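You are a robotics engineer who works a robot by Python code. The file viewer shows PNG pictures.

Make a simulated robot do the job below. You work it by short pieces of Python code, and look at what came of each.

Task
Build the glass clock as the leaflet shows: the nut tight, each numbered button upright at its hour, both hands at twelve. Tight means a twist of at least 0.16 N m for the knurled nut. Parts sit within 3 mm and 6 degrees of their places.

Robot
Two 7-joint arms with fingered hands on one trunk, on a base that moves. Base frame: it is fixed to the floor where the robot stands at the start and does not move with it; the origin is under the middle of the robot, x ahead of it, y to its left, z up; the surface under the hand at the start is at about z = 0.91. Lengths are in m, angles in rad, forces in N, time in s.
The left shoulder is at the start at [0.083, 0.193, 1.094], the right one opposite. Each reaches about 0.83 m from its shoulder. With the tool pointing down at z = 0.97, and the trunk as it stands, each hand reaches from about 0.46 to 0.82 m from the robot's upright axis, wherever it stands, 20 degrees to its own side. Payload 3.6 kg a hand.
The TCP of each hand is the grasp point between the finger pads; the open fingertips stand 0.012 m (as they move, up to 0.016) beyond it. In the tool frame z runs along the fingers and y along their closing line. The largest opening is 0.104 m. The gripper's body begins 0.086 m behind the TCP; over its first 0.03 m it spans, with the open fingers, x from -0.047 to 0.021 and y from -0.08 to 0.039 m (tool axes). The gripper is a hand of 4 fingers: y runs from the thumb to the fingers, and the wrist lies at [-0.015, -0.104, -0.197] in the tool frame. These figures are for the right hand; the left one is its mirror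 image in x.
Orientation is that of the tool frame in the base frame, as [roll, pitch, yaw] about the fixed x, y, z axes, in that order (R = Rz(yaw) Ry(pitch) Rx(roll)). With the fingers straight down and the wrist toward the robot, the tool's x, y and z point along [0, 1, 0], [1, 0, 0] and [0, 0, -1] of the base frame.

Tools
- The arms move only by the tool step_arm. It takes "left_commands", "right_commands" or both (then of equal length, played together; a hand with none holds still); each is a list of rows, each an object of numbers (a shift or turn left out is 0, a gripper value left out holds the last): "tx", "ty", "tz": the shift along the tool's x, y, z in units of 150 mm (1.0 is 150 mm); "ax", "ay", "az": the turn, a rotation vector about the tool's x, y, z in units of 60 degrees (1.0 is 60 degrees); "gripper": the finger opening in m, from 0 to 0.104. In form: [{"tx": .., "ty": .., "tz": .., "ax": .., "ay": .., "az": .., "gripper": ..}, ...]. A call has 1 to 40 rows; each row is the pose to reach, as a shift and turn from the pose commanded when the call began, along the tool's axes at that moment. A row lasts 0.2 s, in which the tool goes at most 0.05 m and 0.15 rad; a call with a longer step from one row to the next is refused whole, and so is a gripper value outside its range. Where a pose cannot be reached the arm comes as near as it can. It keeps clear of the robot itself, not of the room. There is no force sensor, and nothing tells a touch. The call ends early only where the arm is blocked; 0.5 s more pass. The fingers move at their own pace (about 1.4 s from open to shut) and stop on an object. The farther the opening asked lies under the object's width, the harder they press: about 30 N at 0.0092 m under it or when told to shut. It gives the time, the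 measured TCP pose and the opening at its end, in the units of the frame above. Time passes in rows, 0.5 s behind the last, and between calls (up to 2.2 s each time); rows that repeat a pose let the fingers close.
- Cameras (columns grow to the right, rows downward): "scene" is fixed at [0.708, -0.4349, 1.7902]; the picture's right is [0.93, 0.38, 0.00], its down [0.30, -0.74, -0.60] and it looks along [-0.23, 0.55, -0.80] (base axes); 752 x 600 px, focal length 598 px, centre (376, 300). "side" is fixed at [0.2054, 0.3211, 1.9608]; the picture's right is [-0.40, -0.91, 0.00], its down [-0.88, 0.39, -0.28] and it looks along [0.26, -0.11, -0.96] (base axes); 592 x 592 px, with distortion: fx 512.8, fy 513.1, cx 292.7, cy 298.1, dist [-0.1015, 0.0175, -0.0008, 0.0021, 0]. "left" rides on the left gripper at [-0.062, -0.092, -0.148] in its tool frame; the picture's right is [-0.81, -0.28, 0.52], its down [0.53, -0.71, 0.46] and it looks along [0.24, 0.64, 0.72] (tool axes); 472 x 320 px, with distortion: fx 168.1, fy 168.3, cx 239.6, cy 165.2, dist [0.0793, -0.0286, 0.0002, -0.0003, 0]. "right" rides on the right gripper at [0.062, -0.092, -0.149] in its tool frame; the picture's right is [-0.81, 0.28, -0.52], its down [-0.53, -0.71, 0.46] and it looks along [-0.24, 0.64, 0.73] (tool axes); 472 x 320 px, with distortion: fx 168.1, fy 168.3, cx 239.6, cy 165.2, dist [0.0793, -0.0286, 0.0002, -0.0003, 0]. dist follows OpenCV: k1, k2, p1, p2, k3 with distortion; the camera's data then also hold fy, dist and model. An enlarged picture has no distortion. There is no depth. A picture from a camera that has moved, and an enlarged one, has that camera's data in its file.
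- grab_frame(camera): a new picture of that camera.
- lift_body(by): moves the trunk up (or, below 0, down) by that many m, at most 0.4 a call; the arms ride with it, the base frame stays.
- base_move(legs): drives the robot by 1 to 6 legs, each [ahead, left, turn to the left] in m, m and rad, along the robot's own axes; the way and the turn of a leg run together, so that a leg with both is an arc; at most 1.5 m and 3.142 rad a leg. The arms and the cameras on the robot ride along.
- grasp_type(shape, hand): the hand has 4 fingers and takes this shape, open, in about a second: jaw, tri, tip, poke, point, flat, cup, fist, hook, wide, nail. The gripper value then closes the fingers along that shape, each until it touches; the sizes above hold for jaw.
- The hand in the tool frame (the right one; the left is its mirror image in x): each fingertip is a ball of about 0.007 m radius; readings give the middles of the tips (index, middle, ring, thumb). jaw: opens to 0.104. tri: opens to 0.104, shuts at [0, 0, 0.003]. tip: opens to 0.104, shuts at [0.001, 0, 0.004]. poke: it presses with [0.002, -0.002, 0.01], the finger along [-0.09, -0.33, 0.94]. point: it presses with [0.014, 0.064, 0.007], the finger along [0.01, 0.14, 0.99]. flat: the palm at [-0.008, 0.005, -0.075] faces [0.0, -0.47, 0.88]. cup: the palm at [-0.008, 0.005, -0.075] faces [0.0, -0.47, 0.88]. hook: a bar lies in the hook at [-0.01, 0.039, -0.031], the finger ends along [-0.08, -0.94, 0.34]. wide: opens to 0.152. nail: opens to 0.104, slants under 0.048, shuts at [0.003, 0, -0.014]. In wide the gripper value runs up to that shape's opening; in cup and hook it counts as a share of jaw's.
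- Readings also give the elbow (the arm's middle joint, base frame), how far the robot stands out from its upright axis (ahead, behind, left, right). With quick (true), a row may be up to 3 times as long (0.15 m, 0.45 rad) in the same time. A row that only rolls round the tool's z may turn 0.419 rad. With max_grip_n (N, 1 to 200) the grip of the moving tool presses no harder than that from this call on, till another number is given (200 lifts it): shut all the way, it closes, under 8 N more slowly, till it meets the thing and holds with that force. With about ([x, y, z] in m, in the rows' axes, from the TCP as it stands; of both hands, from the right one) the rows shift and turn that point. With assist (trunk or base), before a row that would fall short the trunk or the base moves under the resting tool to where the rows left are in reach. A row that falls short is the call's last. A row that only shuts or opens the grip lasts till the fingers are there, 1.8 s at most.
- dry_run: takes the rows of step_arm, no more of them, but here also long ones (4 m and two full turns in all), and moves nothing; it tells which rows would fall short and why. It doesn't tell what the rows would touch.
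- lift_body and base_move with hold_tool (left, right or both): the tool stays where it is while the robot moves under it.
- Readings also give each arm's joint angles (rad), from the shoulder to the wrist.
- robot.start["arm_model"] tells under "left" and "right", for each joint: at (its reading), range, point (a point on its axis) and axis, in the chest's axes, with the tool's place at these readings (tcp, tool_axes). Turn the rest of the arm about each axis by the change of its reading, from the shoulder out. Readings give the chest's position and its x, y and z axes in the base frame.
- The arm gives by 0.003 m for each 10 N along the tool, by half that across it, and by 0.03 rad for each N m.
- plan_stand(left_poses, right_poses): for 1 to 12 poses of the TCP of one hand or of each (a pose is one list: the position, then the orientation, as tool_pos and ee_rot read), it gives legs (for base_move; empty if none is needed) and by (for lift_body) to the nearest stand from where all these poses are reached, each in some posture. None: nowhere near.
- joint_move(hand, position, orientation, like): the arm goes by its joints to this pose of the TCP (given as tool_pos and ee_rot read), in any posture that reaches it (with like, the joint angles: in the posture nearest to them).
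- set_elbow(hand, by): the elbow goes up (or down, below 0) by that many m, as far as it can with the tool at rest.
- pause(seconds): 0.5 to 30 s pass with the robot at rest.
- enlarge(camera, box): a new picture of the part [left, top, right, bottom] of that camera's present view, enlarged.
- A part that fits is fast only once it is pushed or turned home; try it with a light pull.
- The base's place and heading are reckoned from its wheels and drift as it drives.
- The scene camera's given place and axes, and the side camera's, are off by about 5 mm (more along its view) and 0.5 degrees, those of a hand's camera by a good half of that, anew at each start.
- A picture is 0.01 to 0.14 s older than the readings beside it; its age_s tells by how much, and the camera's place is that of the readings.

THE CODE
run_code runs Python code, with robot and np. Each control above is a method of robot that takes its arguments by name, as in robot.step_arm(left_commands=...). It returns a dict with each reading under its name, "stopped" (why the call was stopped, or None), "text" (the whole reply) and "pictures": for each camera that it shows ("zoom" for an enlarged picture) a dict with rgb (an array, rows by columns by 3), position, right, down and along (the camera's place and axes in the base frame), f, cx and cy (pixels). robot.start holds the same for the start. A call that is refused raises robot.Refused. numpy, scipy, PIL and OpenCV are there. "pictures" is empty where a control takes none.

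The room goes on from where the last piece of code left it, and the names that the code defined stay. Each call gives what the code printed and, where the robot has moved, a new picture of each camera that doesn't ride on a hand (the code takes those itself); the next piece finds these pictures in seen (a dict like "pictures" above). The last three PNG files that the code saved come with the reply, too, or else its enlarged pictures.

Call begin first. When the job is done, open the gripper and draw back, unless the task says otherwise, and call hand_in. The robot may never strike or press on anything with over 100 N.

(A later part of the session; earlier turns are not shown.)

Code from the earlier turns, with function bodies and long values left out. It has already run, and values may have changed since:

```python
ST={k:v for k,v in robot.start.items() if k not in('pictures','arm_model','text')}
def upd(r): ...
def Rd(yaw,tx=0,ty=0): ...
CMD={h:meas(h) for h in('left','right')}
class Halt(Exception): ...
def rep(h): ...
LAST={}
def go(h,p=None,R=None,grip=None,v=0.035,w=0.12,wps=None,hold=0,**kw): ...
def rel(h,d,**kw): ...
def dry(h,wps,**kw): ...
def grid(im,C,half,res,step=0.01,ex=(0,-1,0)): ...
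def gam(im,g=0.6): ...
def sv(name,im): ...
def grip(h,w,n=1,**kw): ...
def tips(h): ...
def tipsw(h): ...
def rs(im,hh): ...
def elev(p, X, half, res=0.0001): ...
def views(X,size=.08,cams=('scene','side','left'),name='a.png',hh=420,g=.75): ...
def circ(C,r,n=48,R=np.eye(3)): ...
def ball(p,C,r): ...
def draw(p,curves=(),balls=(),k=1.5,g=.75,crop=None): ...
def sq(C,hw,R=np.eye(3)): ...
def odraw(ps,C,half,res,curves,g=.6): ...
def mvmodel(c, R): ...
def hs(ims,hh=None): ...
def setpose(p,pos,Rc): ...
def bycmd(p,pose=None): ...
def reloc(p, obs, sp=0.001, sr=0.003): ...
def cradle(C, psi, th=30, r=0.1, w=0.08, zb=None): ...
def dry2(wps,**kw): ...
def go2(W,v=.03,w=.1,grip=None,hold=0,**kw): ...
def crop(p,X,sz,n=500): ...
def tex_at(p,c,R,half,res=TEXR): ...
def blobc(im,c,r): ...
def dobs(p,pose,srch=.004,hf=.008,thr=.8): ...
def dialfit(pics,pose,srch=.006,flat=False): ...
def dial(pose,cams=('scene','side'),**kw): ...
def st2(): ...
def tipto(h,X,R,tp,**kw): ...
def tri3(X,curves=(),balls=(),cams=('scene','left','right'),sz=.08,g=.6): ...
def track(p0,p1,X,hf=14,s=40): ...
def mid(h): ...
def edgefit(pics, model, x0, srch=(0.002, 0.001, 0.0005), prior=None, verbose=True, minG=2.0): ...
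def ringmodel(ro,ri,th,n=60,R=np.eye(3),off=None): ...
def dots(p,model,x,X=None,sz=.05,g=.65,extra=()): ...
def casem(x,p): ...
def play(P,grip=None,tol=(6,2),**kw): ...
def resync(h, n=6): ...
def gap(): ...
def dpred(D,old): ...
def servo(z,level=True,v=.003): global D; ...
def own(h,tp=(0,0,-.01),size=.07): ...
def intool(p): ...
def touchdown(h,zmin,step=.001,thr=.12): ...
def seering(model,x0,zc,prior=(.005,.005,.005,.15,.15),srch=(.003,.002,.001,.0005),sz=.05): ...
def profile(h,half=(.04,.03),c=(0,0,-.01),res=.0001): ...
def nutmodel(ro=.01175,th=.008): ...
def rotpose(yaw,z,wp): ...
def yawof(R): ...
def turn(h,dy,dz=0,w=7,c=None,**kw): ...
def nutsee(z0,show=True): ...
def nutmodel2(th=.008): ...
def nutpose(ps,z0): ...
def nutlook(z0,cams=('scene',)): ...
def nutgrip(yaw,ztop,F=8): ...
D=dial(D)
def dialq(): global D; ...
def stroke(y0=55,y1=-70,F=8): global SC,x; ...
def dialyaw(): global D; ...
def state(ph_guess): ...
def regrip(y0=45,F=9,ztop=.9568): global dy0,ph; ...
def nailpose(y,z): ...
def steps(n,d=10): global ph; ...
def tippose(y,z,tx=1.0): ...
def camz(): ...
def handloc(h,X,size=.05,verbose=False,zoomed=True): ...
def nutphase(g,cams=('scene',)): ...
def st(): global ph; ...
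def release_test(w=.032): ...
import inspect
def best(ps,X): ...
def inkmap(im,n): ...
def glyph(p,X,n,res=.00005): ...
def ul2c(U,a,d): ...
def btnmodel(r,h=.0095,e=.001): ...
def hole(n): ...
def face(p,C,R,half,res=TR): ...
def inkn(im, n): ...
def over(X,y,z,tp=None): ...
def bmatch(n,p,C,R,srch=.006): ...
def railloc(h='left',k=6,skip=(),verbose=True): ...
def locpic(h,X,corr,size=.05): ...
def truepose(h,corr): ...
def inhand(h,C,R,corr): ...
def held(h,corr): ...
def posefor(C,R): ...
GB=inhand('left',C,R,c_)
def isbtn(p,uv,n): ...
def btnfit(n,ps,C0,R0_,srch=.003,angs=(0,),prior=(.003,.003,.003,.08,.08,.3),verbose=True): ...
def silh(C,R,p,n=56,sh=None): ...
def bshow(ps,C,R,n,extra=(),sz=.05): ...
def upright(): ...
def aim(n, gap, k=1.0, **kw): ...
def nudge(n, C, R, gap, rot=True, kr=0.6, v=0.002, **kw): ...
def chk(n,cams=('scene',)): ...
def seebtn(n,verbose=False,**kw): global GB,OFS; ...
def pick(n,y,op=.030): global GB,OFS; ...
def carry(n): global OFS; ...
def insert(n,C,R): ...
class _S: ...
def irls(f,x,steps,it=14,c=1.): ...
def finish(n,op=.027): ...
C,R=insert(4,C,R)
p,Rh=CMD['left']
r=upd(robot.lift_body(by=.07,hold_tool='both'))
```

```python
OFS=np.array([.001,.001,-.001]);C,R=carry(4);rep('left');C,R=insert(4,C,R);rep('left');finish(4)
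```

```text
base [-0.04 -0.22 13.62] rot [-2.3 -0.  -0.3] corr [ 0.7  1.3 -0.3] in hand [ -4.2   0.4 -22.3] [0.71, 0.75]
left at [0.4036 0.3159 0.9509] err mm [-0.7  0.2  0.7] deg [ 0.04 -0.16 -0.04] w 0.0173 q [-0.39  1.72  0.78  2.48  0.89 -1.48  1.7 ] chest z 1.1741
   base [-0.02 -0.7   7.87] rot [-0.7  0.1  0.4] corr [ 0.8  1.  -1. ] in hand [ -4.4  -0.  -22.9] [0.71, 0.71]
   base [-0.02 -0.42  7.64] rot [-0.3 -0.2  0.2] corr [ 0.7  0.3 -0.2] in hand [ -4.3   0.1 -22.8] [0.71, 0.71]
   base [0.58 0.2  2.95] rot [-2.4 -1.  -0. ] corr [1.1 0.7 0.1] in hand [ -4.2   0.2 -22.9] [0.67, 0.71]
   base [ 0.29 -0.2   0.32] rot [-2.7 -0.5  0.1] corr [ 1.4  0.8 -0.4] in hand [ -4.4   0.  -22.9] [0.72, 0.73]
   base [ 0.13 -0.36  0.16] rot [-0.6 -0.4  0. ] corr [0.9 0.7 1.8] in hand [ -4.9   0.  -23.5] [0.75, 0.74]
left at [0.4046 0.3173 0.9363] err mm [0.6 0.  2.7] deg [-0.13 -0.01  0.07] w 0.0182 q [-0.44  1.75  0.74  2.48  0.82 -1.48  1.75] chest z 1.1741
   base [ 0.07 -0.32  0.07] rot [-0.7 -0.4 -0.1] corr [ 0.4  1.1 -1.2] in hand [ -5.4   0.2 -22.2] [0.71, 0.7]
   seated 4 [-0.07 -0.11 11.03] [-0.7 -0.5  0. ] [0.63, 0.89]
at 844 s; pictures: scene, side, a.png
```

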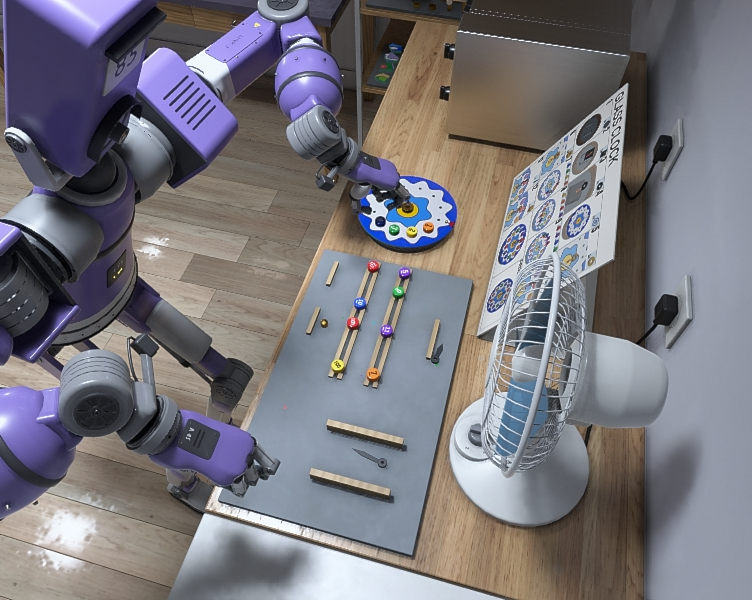

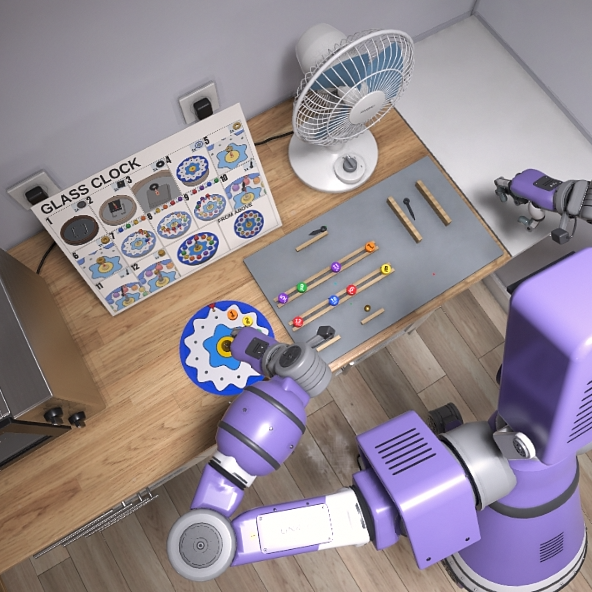

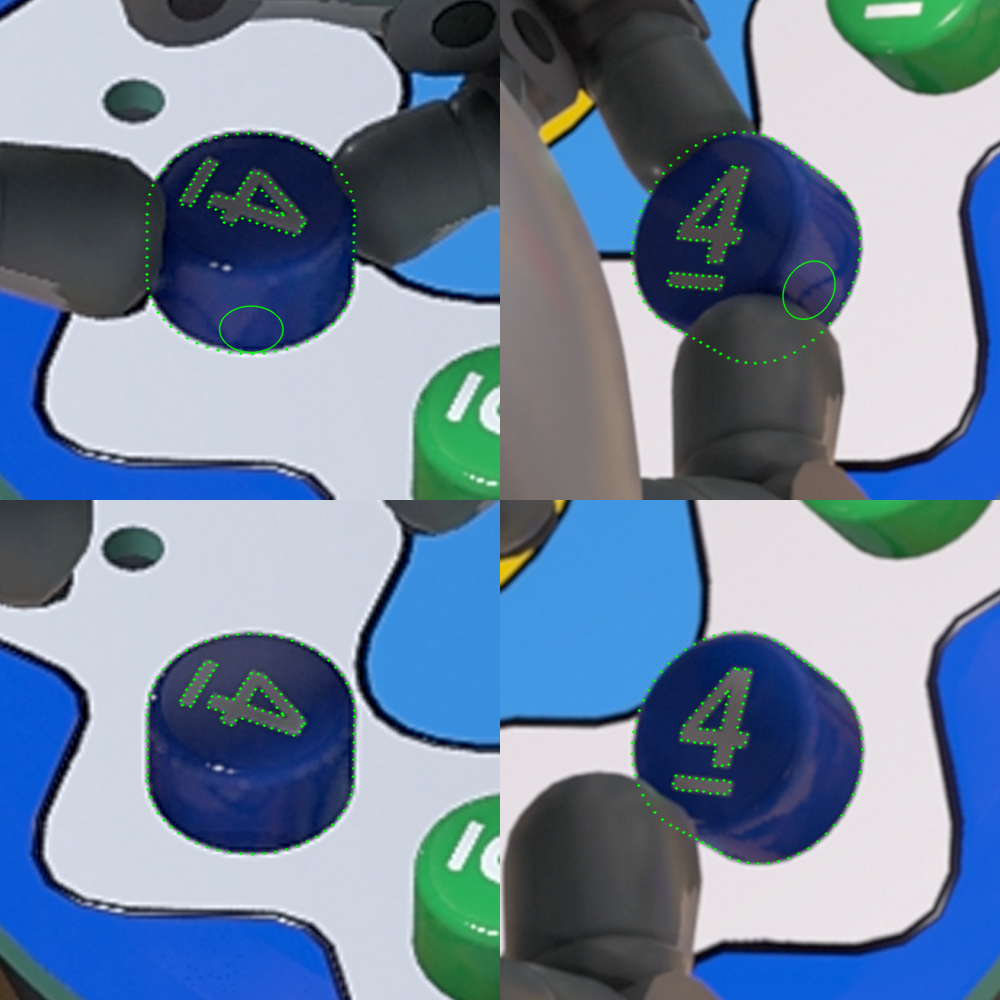

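```python
rel('left',[0.01,0,.02]);r=upd(robot.lift_body(by=.035,hold_tool='both'));print(r['stopped'],ST['chest position']);rep('left')
pick(5,35);im0=LAST['im'];C,R=carry(5);rep('left');sv('a.png',np.vstack([im0,LAST['im']]))
```

```text
None [0.0442, -0.0003, 1.2107]
left at [0.4133 0.3177 0.9895] err mm [-0.7  0.4  0.7] deg [0.15 0.19 0.07] w 0.0266 q [-0.48  1.8   0.79  2.42  0.89 -1.47  1.72] chest z 1.2107
   railloc [5, 9, 12, 10, 11, 6] [ 0.99  0.78 -0.17] [ 0.09  0.05 -0.21] reading [0.1 1.9 0.5]
   railloc [5, 9, 12, 10, 11, 6] [0.56 0.46 0.32] [ 0.08  0.02 -0.22] reading [0.2 0.2 0.6]
   railloc [9, 12, 10, 11, 6] [ 0.99  0.43 -0.11] [ 0.08  0.06 -0.19] reading [ 0.  -0.   1.1]
   btn 5 [493.11 223.75 942.98] [-2.1  1.  31.5] match [0.9, 0.94] inl [0.96 0.94] edge 0.46 of 103
   tips apart 31.5
   base [-0.67 -0.7  12.73] rot [-1.3  0.9  0.3] corr [ 0.9  0.2 -0.2] in hand [ -2.5  -1.7 -21.7] [0.88, 0.92]
left at [0.3855 0.3408 0.9496] err mm [ 1.1  0.3 -0.2] deg [0.22 0.21 0.  ] w 0.0151 q [-0.46  1.32  0.78  2.39  0.94 -1.09  0.75] chest z 1.2068
at 858 s; pictures: scene, side, a.png
```

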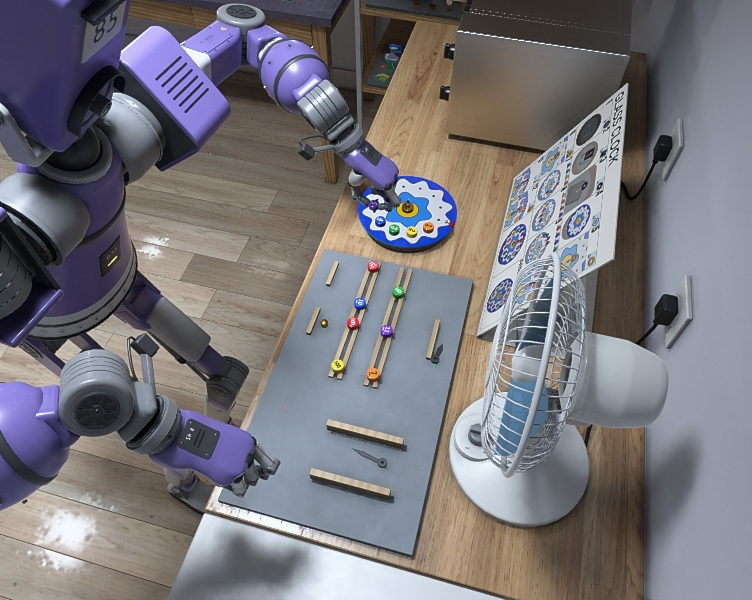

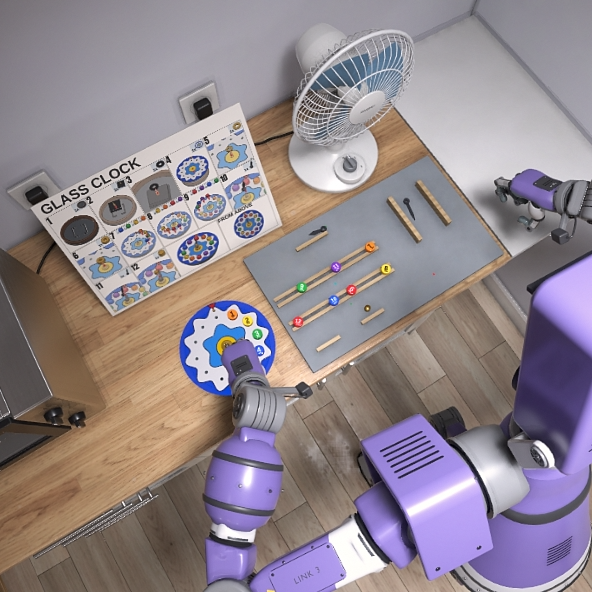

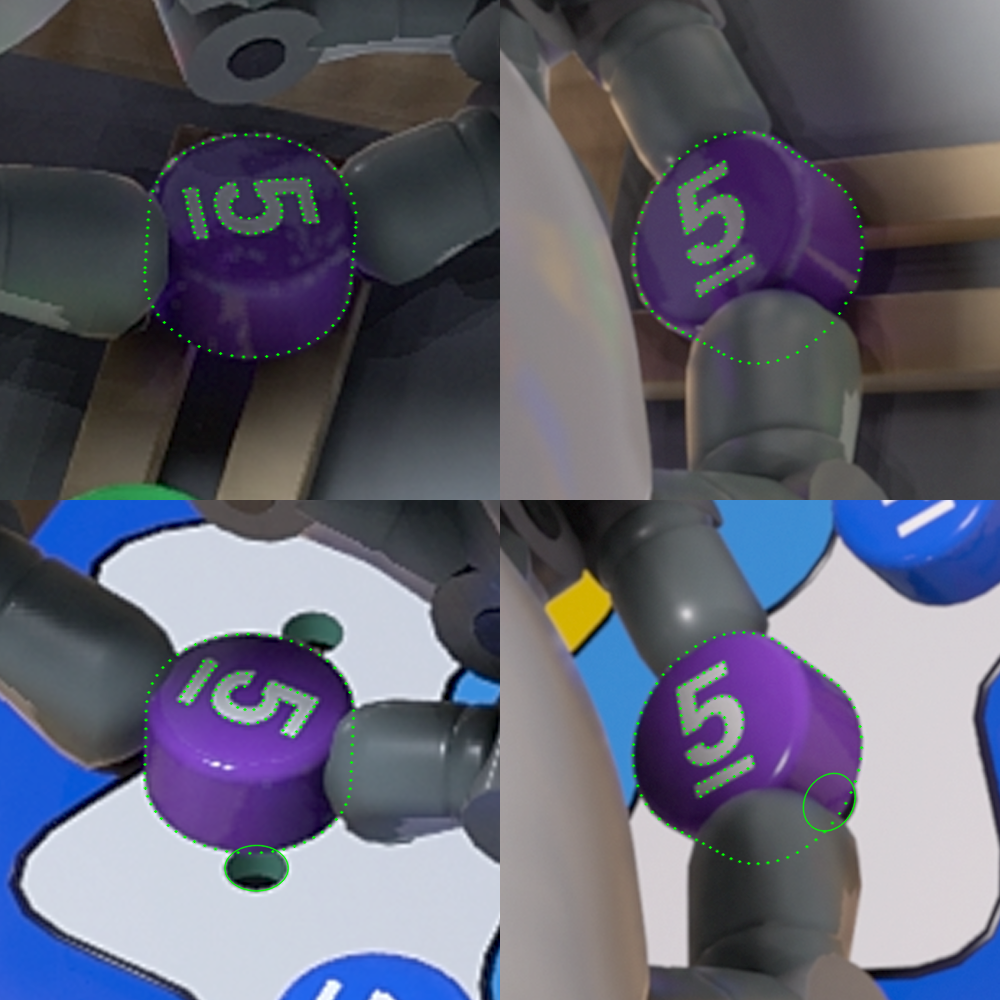

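```python
C,R=insert(5,C,R);finish(5)
```

```text
base [-0.27  0.42  8.48] rot [-0.1  0.5 -1.4] corr [0.6 0.1 0.4] in hand [ -2.2  -1.6 -21.7] [0.85, 0.9]
   base [-0.    0.57  6.49] rot [ 1.2 -0.9 -1. ] corr [ 0.4  0.5 -0.2] in hand [ -2.1  -1.6 -21.7] [0.85, 0.91]
   base [ 0.02 -0.73  6.48] rot [ 0.2 -0.1 -0.6] corr [ 0.6  0.1 -0.2] in hand [ -2.2  -1.6 -21.7] [0.83, 0.85]
   base [-0.35  0.1   5.4 ] rot [ 0.2  0.2 -0.5] corr [ 0.3  0.2 -0.7] in hand [ -2.2  -1.6 -21.6] [0.85, 0.86]
   base [0.7  0.01 3.2 ] rot [ 0.2  0.1 -0.8] corr [ 1.   0.2 -0.1] in hand [ -2.2  -1.7 -21.7] [0.85, 0.86]
   base [-0.41 -0.13  1.35] rot [-0.5 -0.1 -0.6] corr [0.5 0.2 0.1] in hand [ -2.1  -1.7 -22. ] [0.84, 0.86]
   base [-0.1  -0.14  0.06] rot [-0.2  0.2 -2.2] corr [0.7 0.  2.5] in hand [ -2.1  -1.5 -22.2] [0.84, 0.85]
   base [-0.07 -0.2   0.07] rot [-0.2  0.2 -2.2] corr [ 0.4 -0.2 -1.1] in hand [ -2.1  -1.3 -21.6] [0.81, 0.82]
   seated 5 [-0.09 -0.13 11.09] [-0.5 -0.1 -2.6] [0.91, 0.89]
at 868 s; pictures: scene, side, a.png
```

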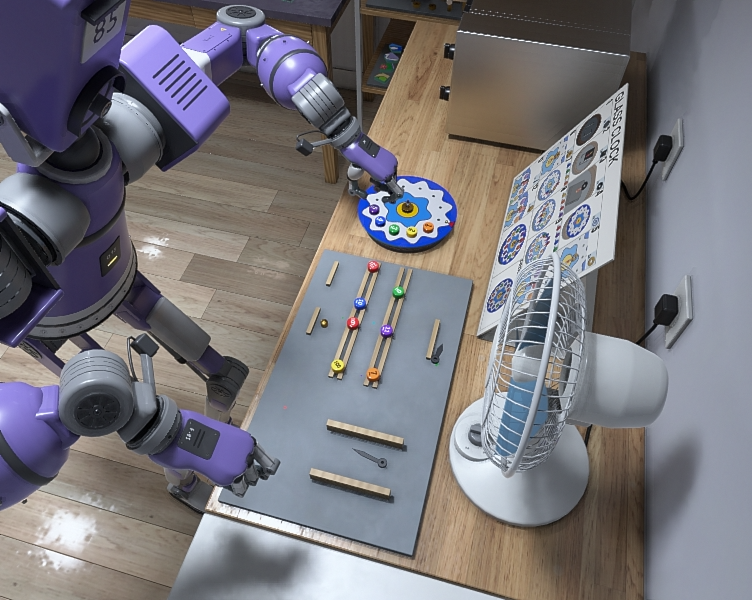

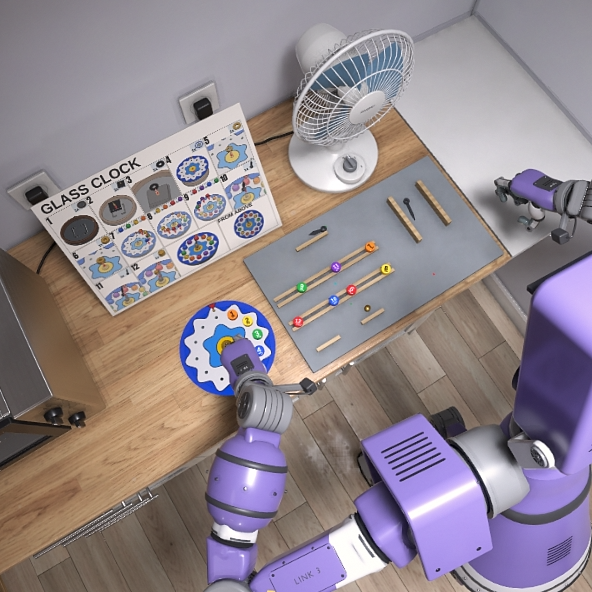

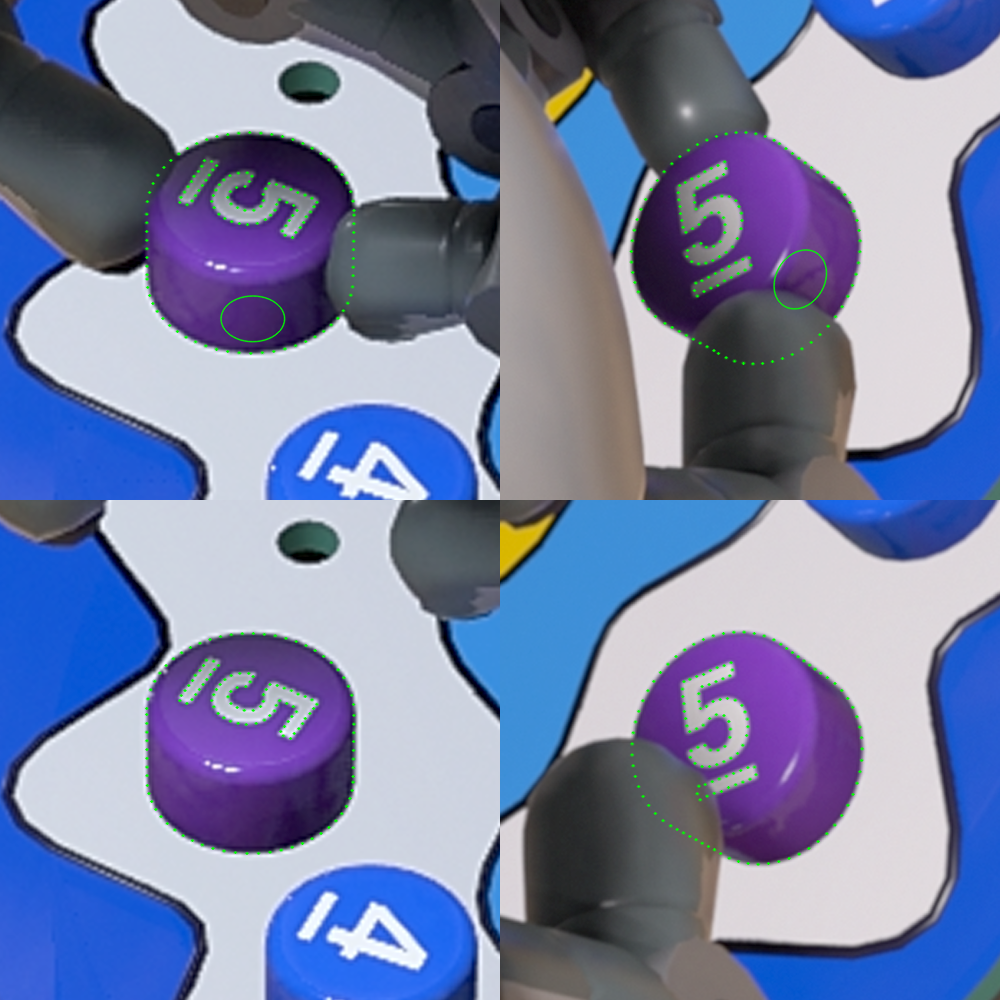

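```python
def straighten(n,tol=1.2):
    e0=LAST['e'][2];tot=0
    if abs(e0)<=tol: return
    for i in range(6):
        s=-np.sign(e0)*(abs(e0)+1 if i==0 else min(2,abs(LAST['e'][2])+.4));turn('left',s,w=1.5,c=hole(n)-LAST['corr'][:3]);tot+=s;seebtn(n)
        if LAST['e'][2]*np.sign(e0)<.6: break
    wind=tot-(LAST['e'][2]-e0);turn('left',-np.clip(wind*.7,-3,3),w=1.5,c=hole(n)-LAST['corr'][:3])
def letgo(n,op=.027):
    grip('left',op,n=2);rel('left',[0,0,.032],v=.006);dialyaw();chk(n,('scene','left'))
def finish(n,op=.027):
    im0=LAST['im'][:500];rel('left',[0,0,.0042],v=.001);seebtn(n)
    if LAST['d'][2]>.0005: raise Halt('came up with the pull')
    rel('left',[0,0,-.0013],v=.0013);straighten(n);letgo(n,op);sv('a.png',np.vstack([im0,LAST['im']]))
def touchup(n,y):
    global OFS,GB
    X=hole(n);go('left',*over(X,y,.97),grip=.027);OFS=camz()[:3];go('left',*over(X,y,.948),v=.006);OFS=camz()[:3];go('left',*over(X,y,X[2]-.0095),v=.004)
    grip('left',0,n=3,max_grip_n=8);c=camz();GB=inhand('left',X+[0,0,.011],D[1],c);OFS=c[:3];seebtn(n,angs=(-4,0,4));straighten(n);letgo(n);sv('a.png',LAST['im'])
touchup(5,3)
```

```text
base [-0.07 -0.17  0.09] rot [-0.3  0.1 -2.3] corr [ 0.6 -0.1 -0.2] in hand [ -2.7  -1.5 -20.3] [0.87, 0.87]
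   base [-0.05 -0.29  0.11] rot [-0.5  0.  -1.5] corr [ 0.6 -0.1 -0.2] in hand [ -2.8  -1.5 -20.3] [0.84, 0.85]
   base [-0.01 -0.28  0.14] rot [-0.5 -0.1 -0.2] corr [ 0.7 -0.2 -0. ] in hand [ -2.7  -1.6 -20.2] [0.84, 0.84]
   seated 5 [-0.09 -0.1  11.05] [-0.5 -0.1 -0.5] [0.93, 0.93]
at 878 s; pictures: scene, side, a.png
```

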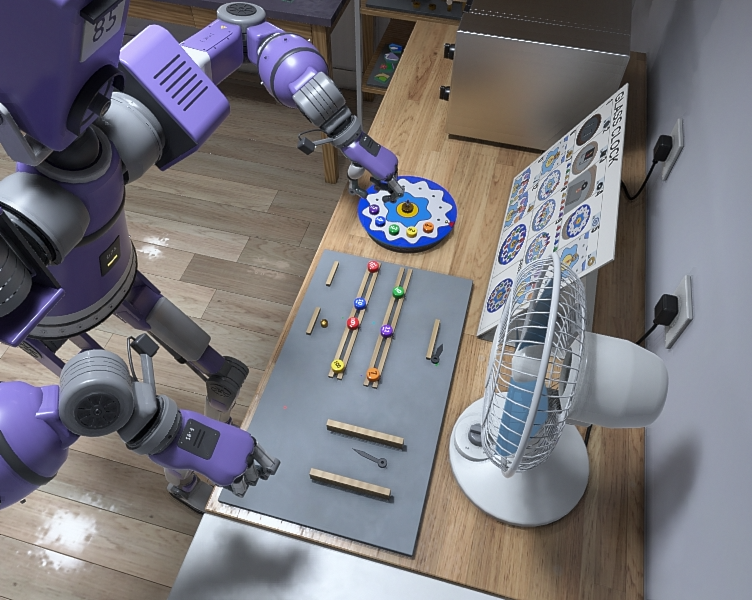

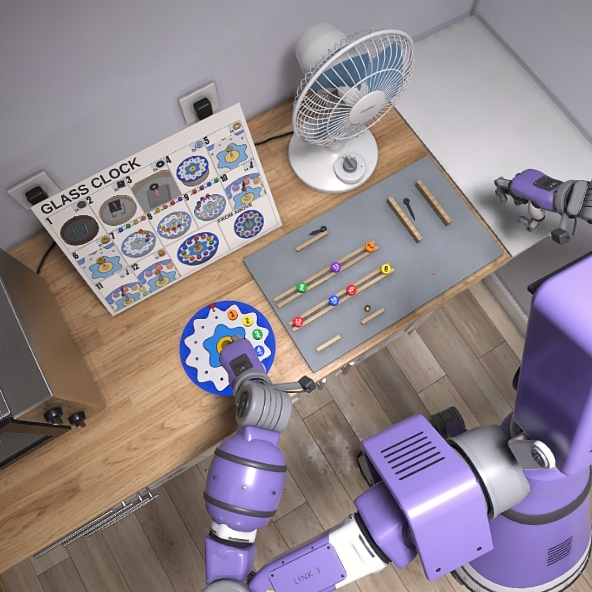

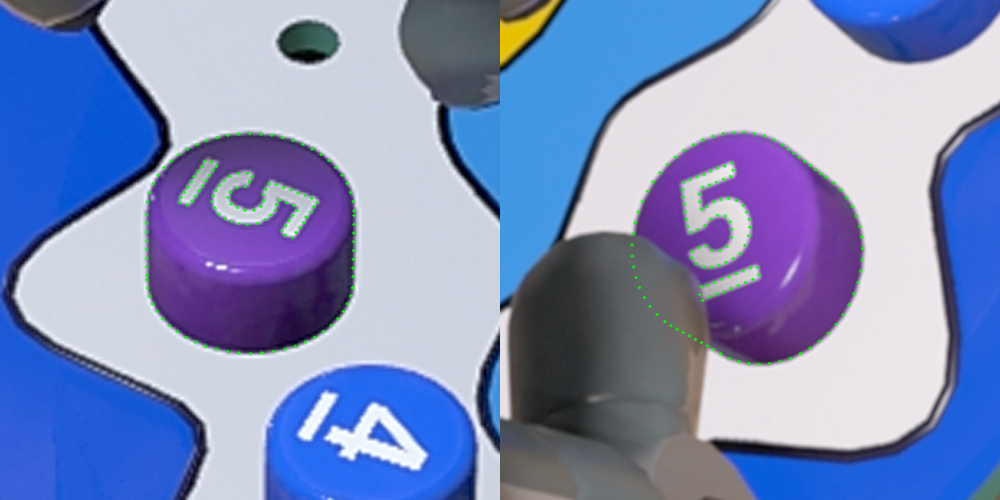

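```python
pick(6,-38);im0=LAST['im'];C,R=carry(6);rep('left');sv('a.png',np.vstack([im0,LAST['im']]))
```

```text
railloc [6, 8, 9, 7] [ 0.61 -0.43 -0.17] [0.02 0.15 0.06] reading [0.  2.  0.4]
   railloc [6, 8, 9, 7] [ 0.2  -0.08  0.01] [0.04 0.11 0.11] reading [-0.2  1.6 -0.2]
   railloc [8, 9, 7] [ 0.06 -0.72  0.15] [0.   0.12 0.05] reading [ 0.3 -0.8  1.2]
   btn 6 [450.43  84.47 942.97] [ -0.2   0.3 -67. ] match [0.76, 0.94] inl [0.68 0.94] edge 0.63 of 89
   tips apart 31.9
   base [ 0.02  0.54 12.79] rot [-2.   0.4 -1.8] corr [ 0.3  0.5 -0.2] in hand [ -2.8  -1.7 -21.4] [0.79, 0.7]
left at [0.3766 0.3771 0.9508] err mm [0.2 1.5 0.7] deg [0.27 0.1  0.01] w 0.0148 q [-0.42  1.33  0.71  2.42  0.75 -1.34  1.22] chest z 1.2111
at 892 s; pictures: scene, side, a.png
```

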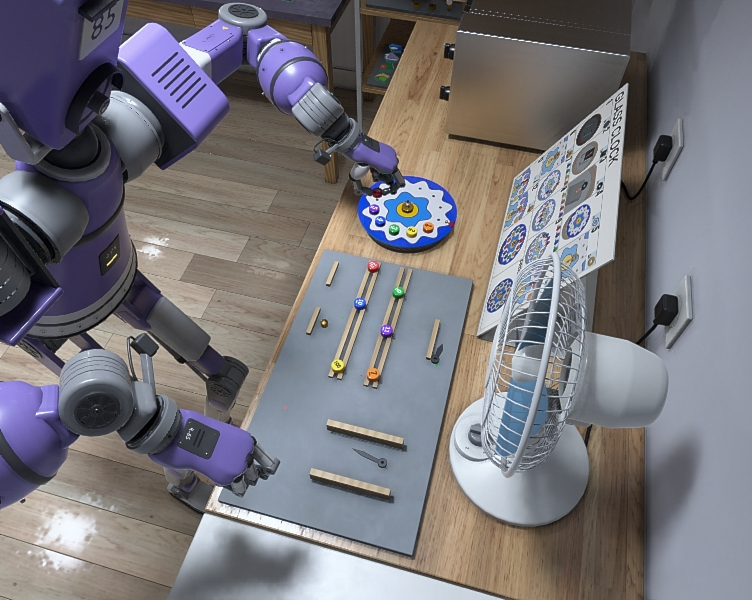

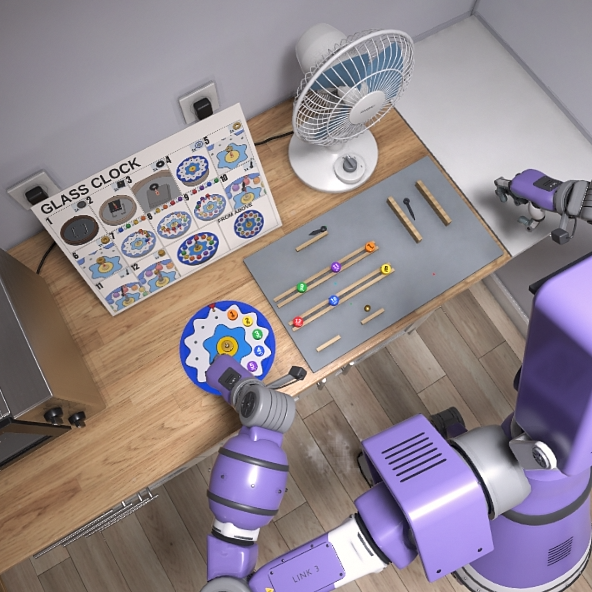

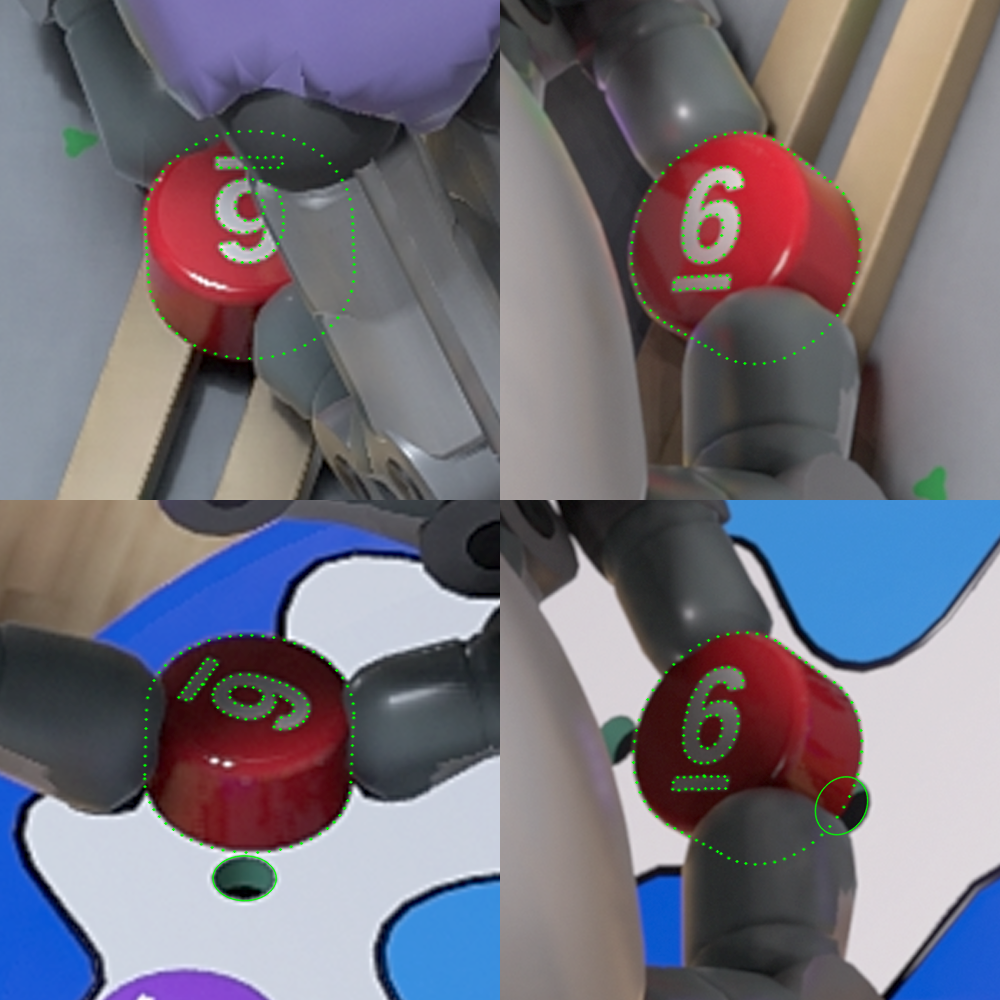

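```python
C,R=insert(6,C,R);finish(6);imA=LAST['im']
pick(7,25);im0=LAST['im'];C,R=carry(7);rep('left');sv('a.png',np.vstack([imA,im0,LAST['im']]))
```

```text
base [ 0.06 -0.08  7.73] rot [-1.6  0.3  0.4] corr [ 0.4  0.6 -0.7] in hand [ -2.8  -1.8 -21.7] [0.8, 0.73]
   base [-0.06  0.3   6.91] rot [-0.9 -0.1 -0. ] corr [ 0.5  0.9 -0.9] in hand [ -2.8  -1.8 -21.8] [0.81, 0.72]
   base [0.23 0.   3.14] rot [-1.3 -0.4 -0.2] corr [ 0.7  1.  -0.3] in hand [ -2.8  -1.9 -21.8] [0.82, 0.73]
   base [-0.06 -0.46  0.6 ] rot [-1.4 -0.1  0.4] corr [ 0.6  0.7 -0.7] in hand [ -2.9  -2.  -22.1] [0.84, 0.72]
   base [-0.05 -0.49  0.01] rot [-1.7  0.2  0.2] corr [ 0.8 -0.1  1.4] in hand [ -2.2  -1.6 -22.5] [0.81, 0.75]
   base [-0.09 -0.58  0.22] rot [-1.3  0.   0.1] corr [ 0.5  0.6 -1.8] in hand [ -3.   -2.  -21.7] [0.89, 0.72]
   seated 6 [-0.04 -0.25 11.21] [-0.1 -0.   0.2] [0.82, 0.8]
   railloc [7, 8, 10] [ 1.25  0.23 -0.43] [0.13 0.03 0.18] reading [ 0.9 -0.  -0.2]
   railloc [7, 8, 10] [1.5  0.26 0.38] [0.09 0.04 0.18] reading [ 1.2 -0.3  0.4]
   railloc [8, 10] [2.04 0.71 0.23] [ 0.18  0.06 -0.08] reading [ 1.9  0.2 -0.2]
   btn 7 [522.41   4.69 943.51] [-0.8  1.7 34. ] match [0.86, 0.92] inl [0.87 0.97] edge 0.54 of 110
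   tips apart 31.3
   base [-2.33 -1.06 11.38] rot [-3.8  1.5 -4.4] corr [ 0.5  0.1 -1.6] in hand [ -3.2  -2.1 -22.3] [0.93, 0.91]
left at [0.3864 0.4082 0.949 ] err mm [-0.2  1.2 -0.1] deg [0.07 0.08 0.18] w 0.0149 q [ 1.73  1.84 -1.52  2.14  1.4  -0.7   0.18] chest z 1.2058
at 918 s; pictures: scene, side, a.png
```

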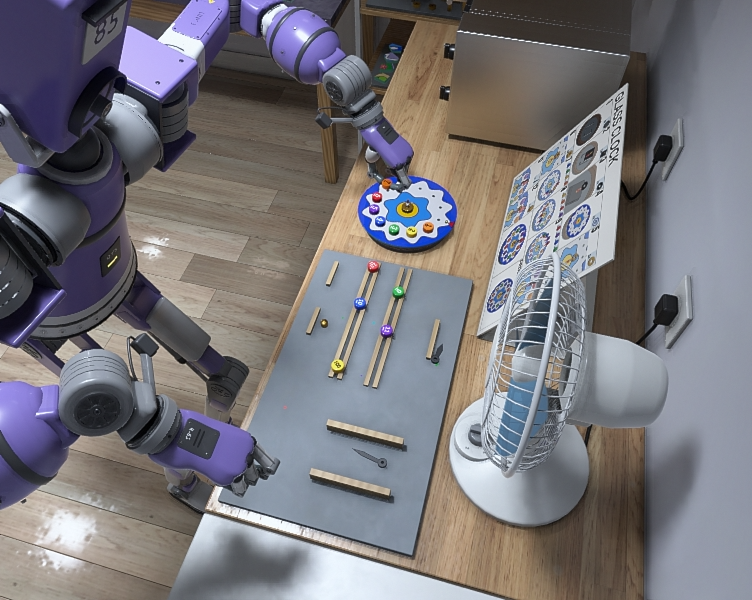

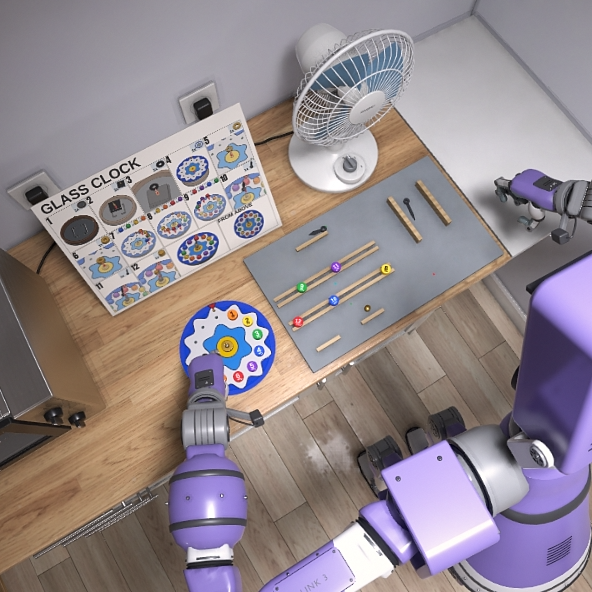

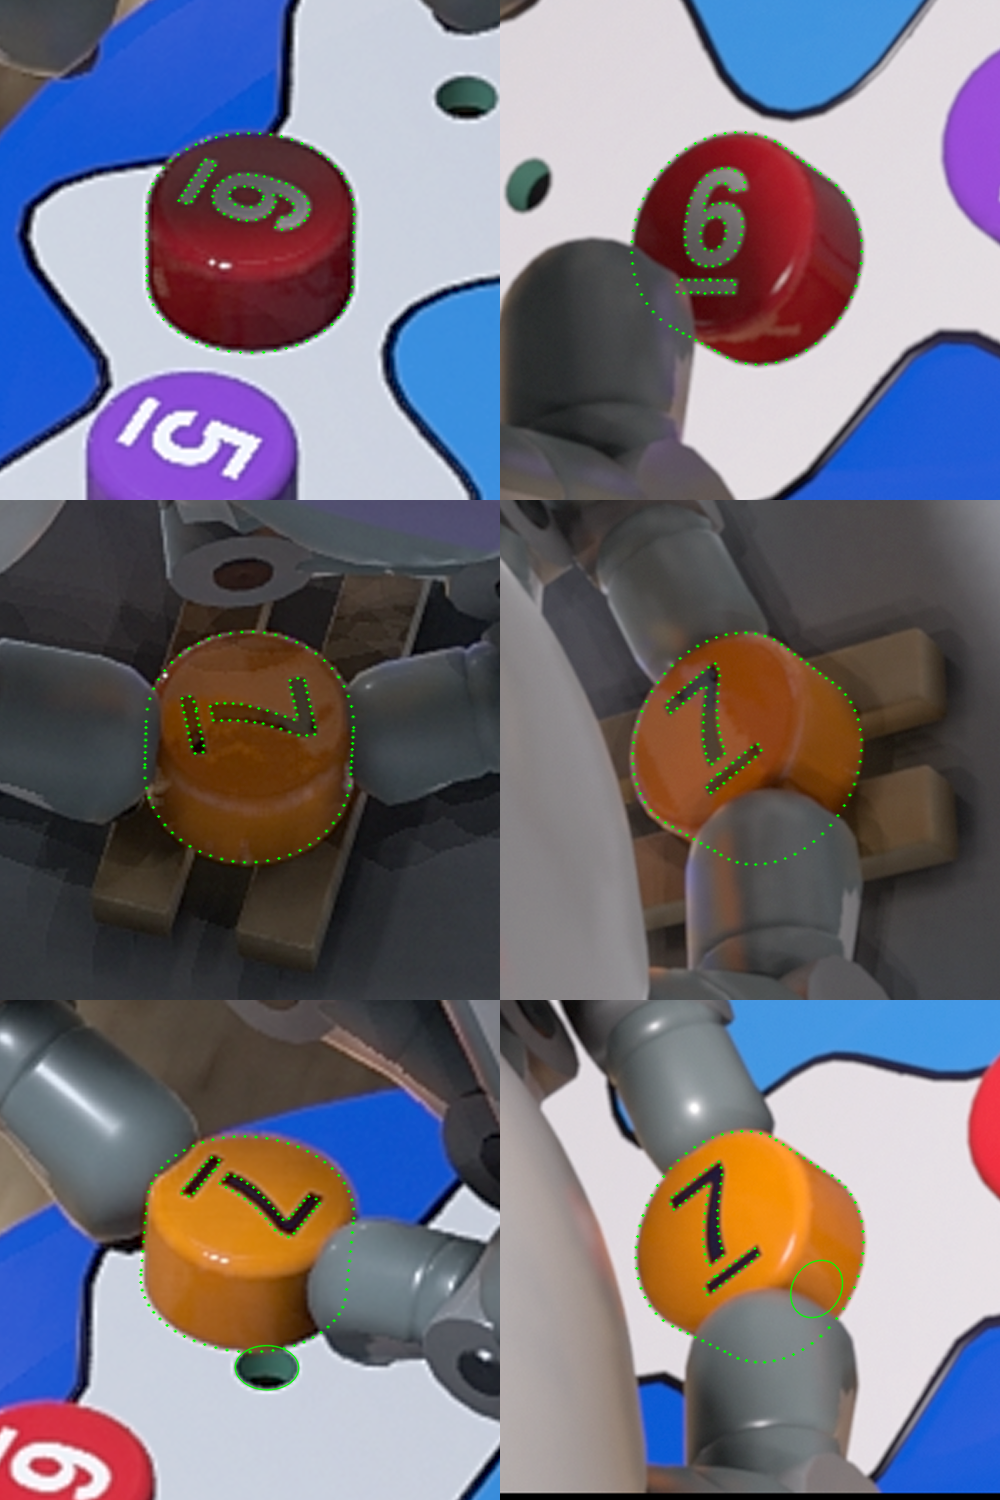

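```python
nudge(7,C,R,.010,kr=.9,v=.003);C,R=seebtn(7);C,R=insert(7,C,R);finish(7);imA=LAST['im']
pick(8,-45);im0=LAST['im'];C,R=carry(8);rep('left');sv('a.png',np.vstack([imA,im0,LAST['im']]))
```

```text
base [ 0.12  0.72 10.66] rot [-0.2  0.3 -0.1] corr [ 0.4  0.8 -0.5] in hand [ -3.1  -1.9 -21.9] [0.97, 0.93]
   base [ 0.19 -0.39  8.03] rot [-0.   0.2 -0.1] corr [ 0.5  0.3 -0.4] in hand [ -3.1  -1.9 -21.8] [0.96, 0.92]
   base [ 0.57 -0.31  6.99] rot [-0.6 -0.2  0.1] corr [ 1.1  0.1 -0.4] in hand [ -3.   -1.9 -21.9] [0.97, 0.91]
   base [-1.13  0.09  6.13] rot [-2.2 -0.2 -0.7] corr [ 0.1  0.3 -1. ] in hand [ -2.8  -2.  -22. ] [0.96, 0.92]
   base [-0.75  0.77  5.83] rot [ 0.7 -1.8  4.9] corr [-0.   0.8 -1. ] in hand [ -3.3  -2.8 -21.9] [0.79, 0.79]
   base [0.51 0.02 3.24] rot [-0.  -1.8  4.8] corr [ 0.5  0.8 -0.2] in hand [ -3.1  -2.8 -21.9] [0.96, 0.92]
   base [ 0.03 -0.16  0.69] rot [-0.4 -1.5  4.8] corr [ 0.4  0.7 -0.1] in hand [ -3.2  -2.8 -21.6] [0.96, 0.92]
   base [ 0.23 -0.18  0.04] rot [-1.4  1.1  4. ] corr [0.3 0.5 2.2] in hand [ -2.6  -2.  -21.9] [0.91, 0.83]
   base [ 0.24 -0.13  0.19] rot [-2.7  0.8  3.2] corr [ 0.4  0.6 -1. ] in hand [ -2.5  -2.2 -21. ] [0.94, 0.9]
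   base [-0.03 -0.17  0.03] rot [-1.5  0.1  1.4] corr [-0.   0.8  0.1] in hand [ -3.   -2.2 -21. ] [0.9, 0.9]
   base [-0.09 -0.14 -0.04] rot [-1.6  0.2 -0.7] corr [-0.2  0.8  0.2] in hand [ -2.9  -2.  -20.9] [0.95, 0.93]
   seated 7 [-0.16  0.05 11.07] [-0.3 -0.1 -0.9] [0.96, 0.96]
   railloc [8, 11] [ 0.4  -1.74 -1.34] [-0.07  0.04  0.23] reading [ 0.2  0.3 -1.5]
   railloc [8, 11] [ 0.64 -0.79 -0.46] [-0.06  0.04  0.19] reading [ 0.2  1.3 -1.4]
   railloc [11] [ 0.18 -0.34 -0.64] [-0.01  0.01 -0.05] reading [0.  1.  0.1]
   btn 8 [461.42  -1.6  943.08] [  0.6   0.1 -34.2] match [0.11, 0.93] inl [0.98] edge 0.59 of 79
   tips apart 30.1
   base [ 0.33  1.95 12.22] rot [ 1.7  0.5 -2.8] corr [ 0.   0.8 -0.8] in hand [ -1.9  -1.4 -21.1] [0.95, 0.93]
left at [0.4143 0.4312 0.951 ] err mm [0.4 0.9 0.7] deg [0.03 0.14 0.09] w 0.0153 q [ 1.68  1.76 -1.45  1.98  1.54 -0.71  0.  ] chest z 1.2048
at 948 s; pictures: scene, side, a.png
```

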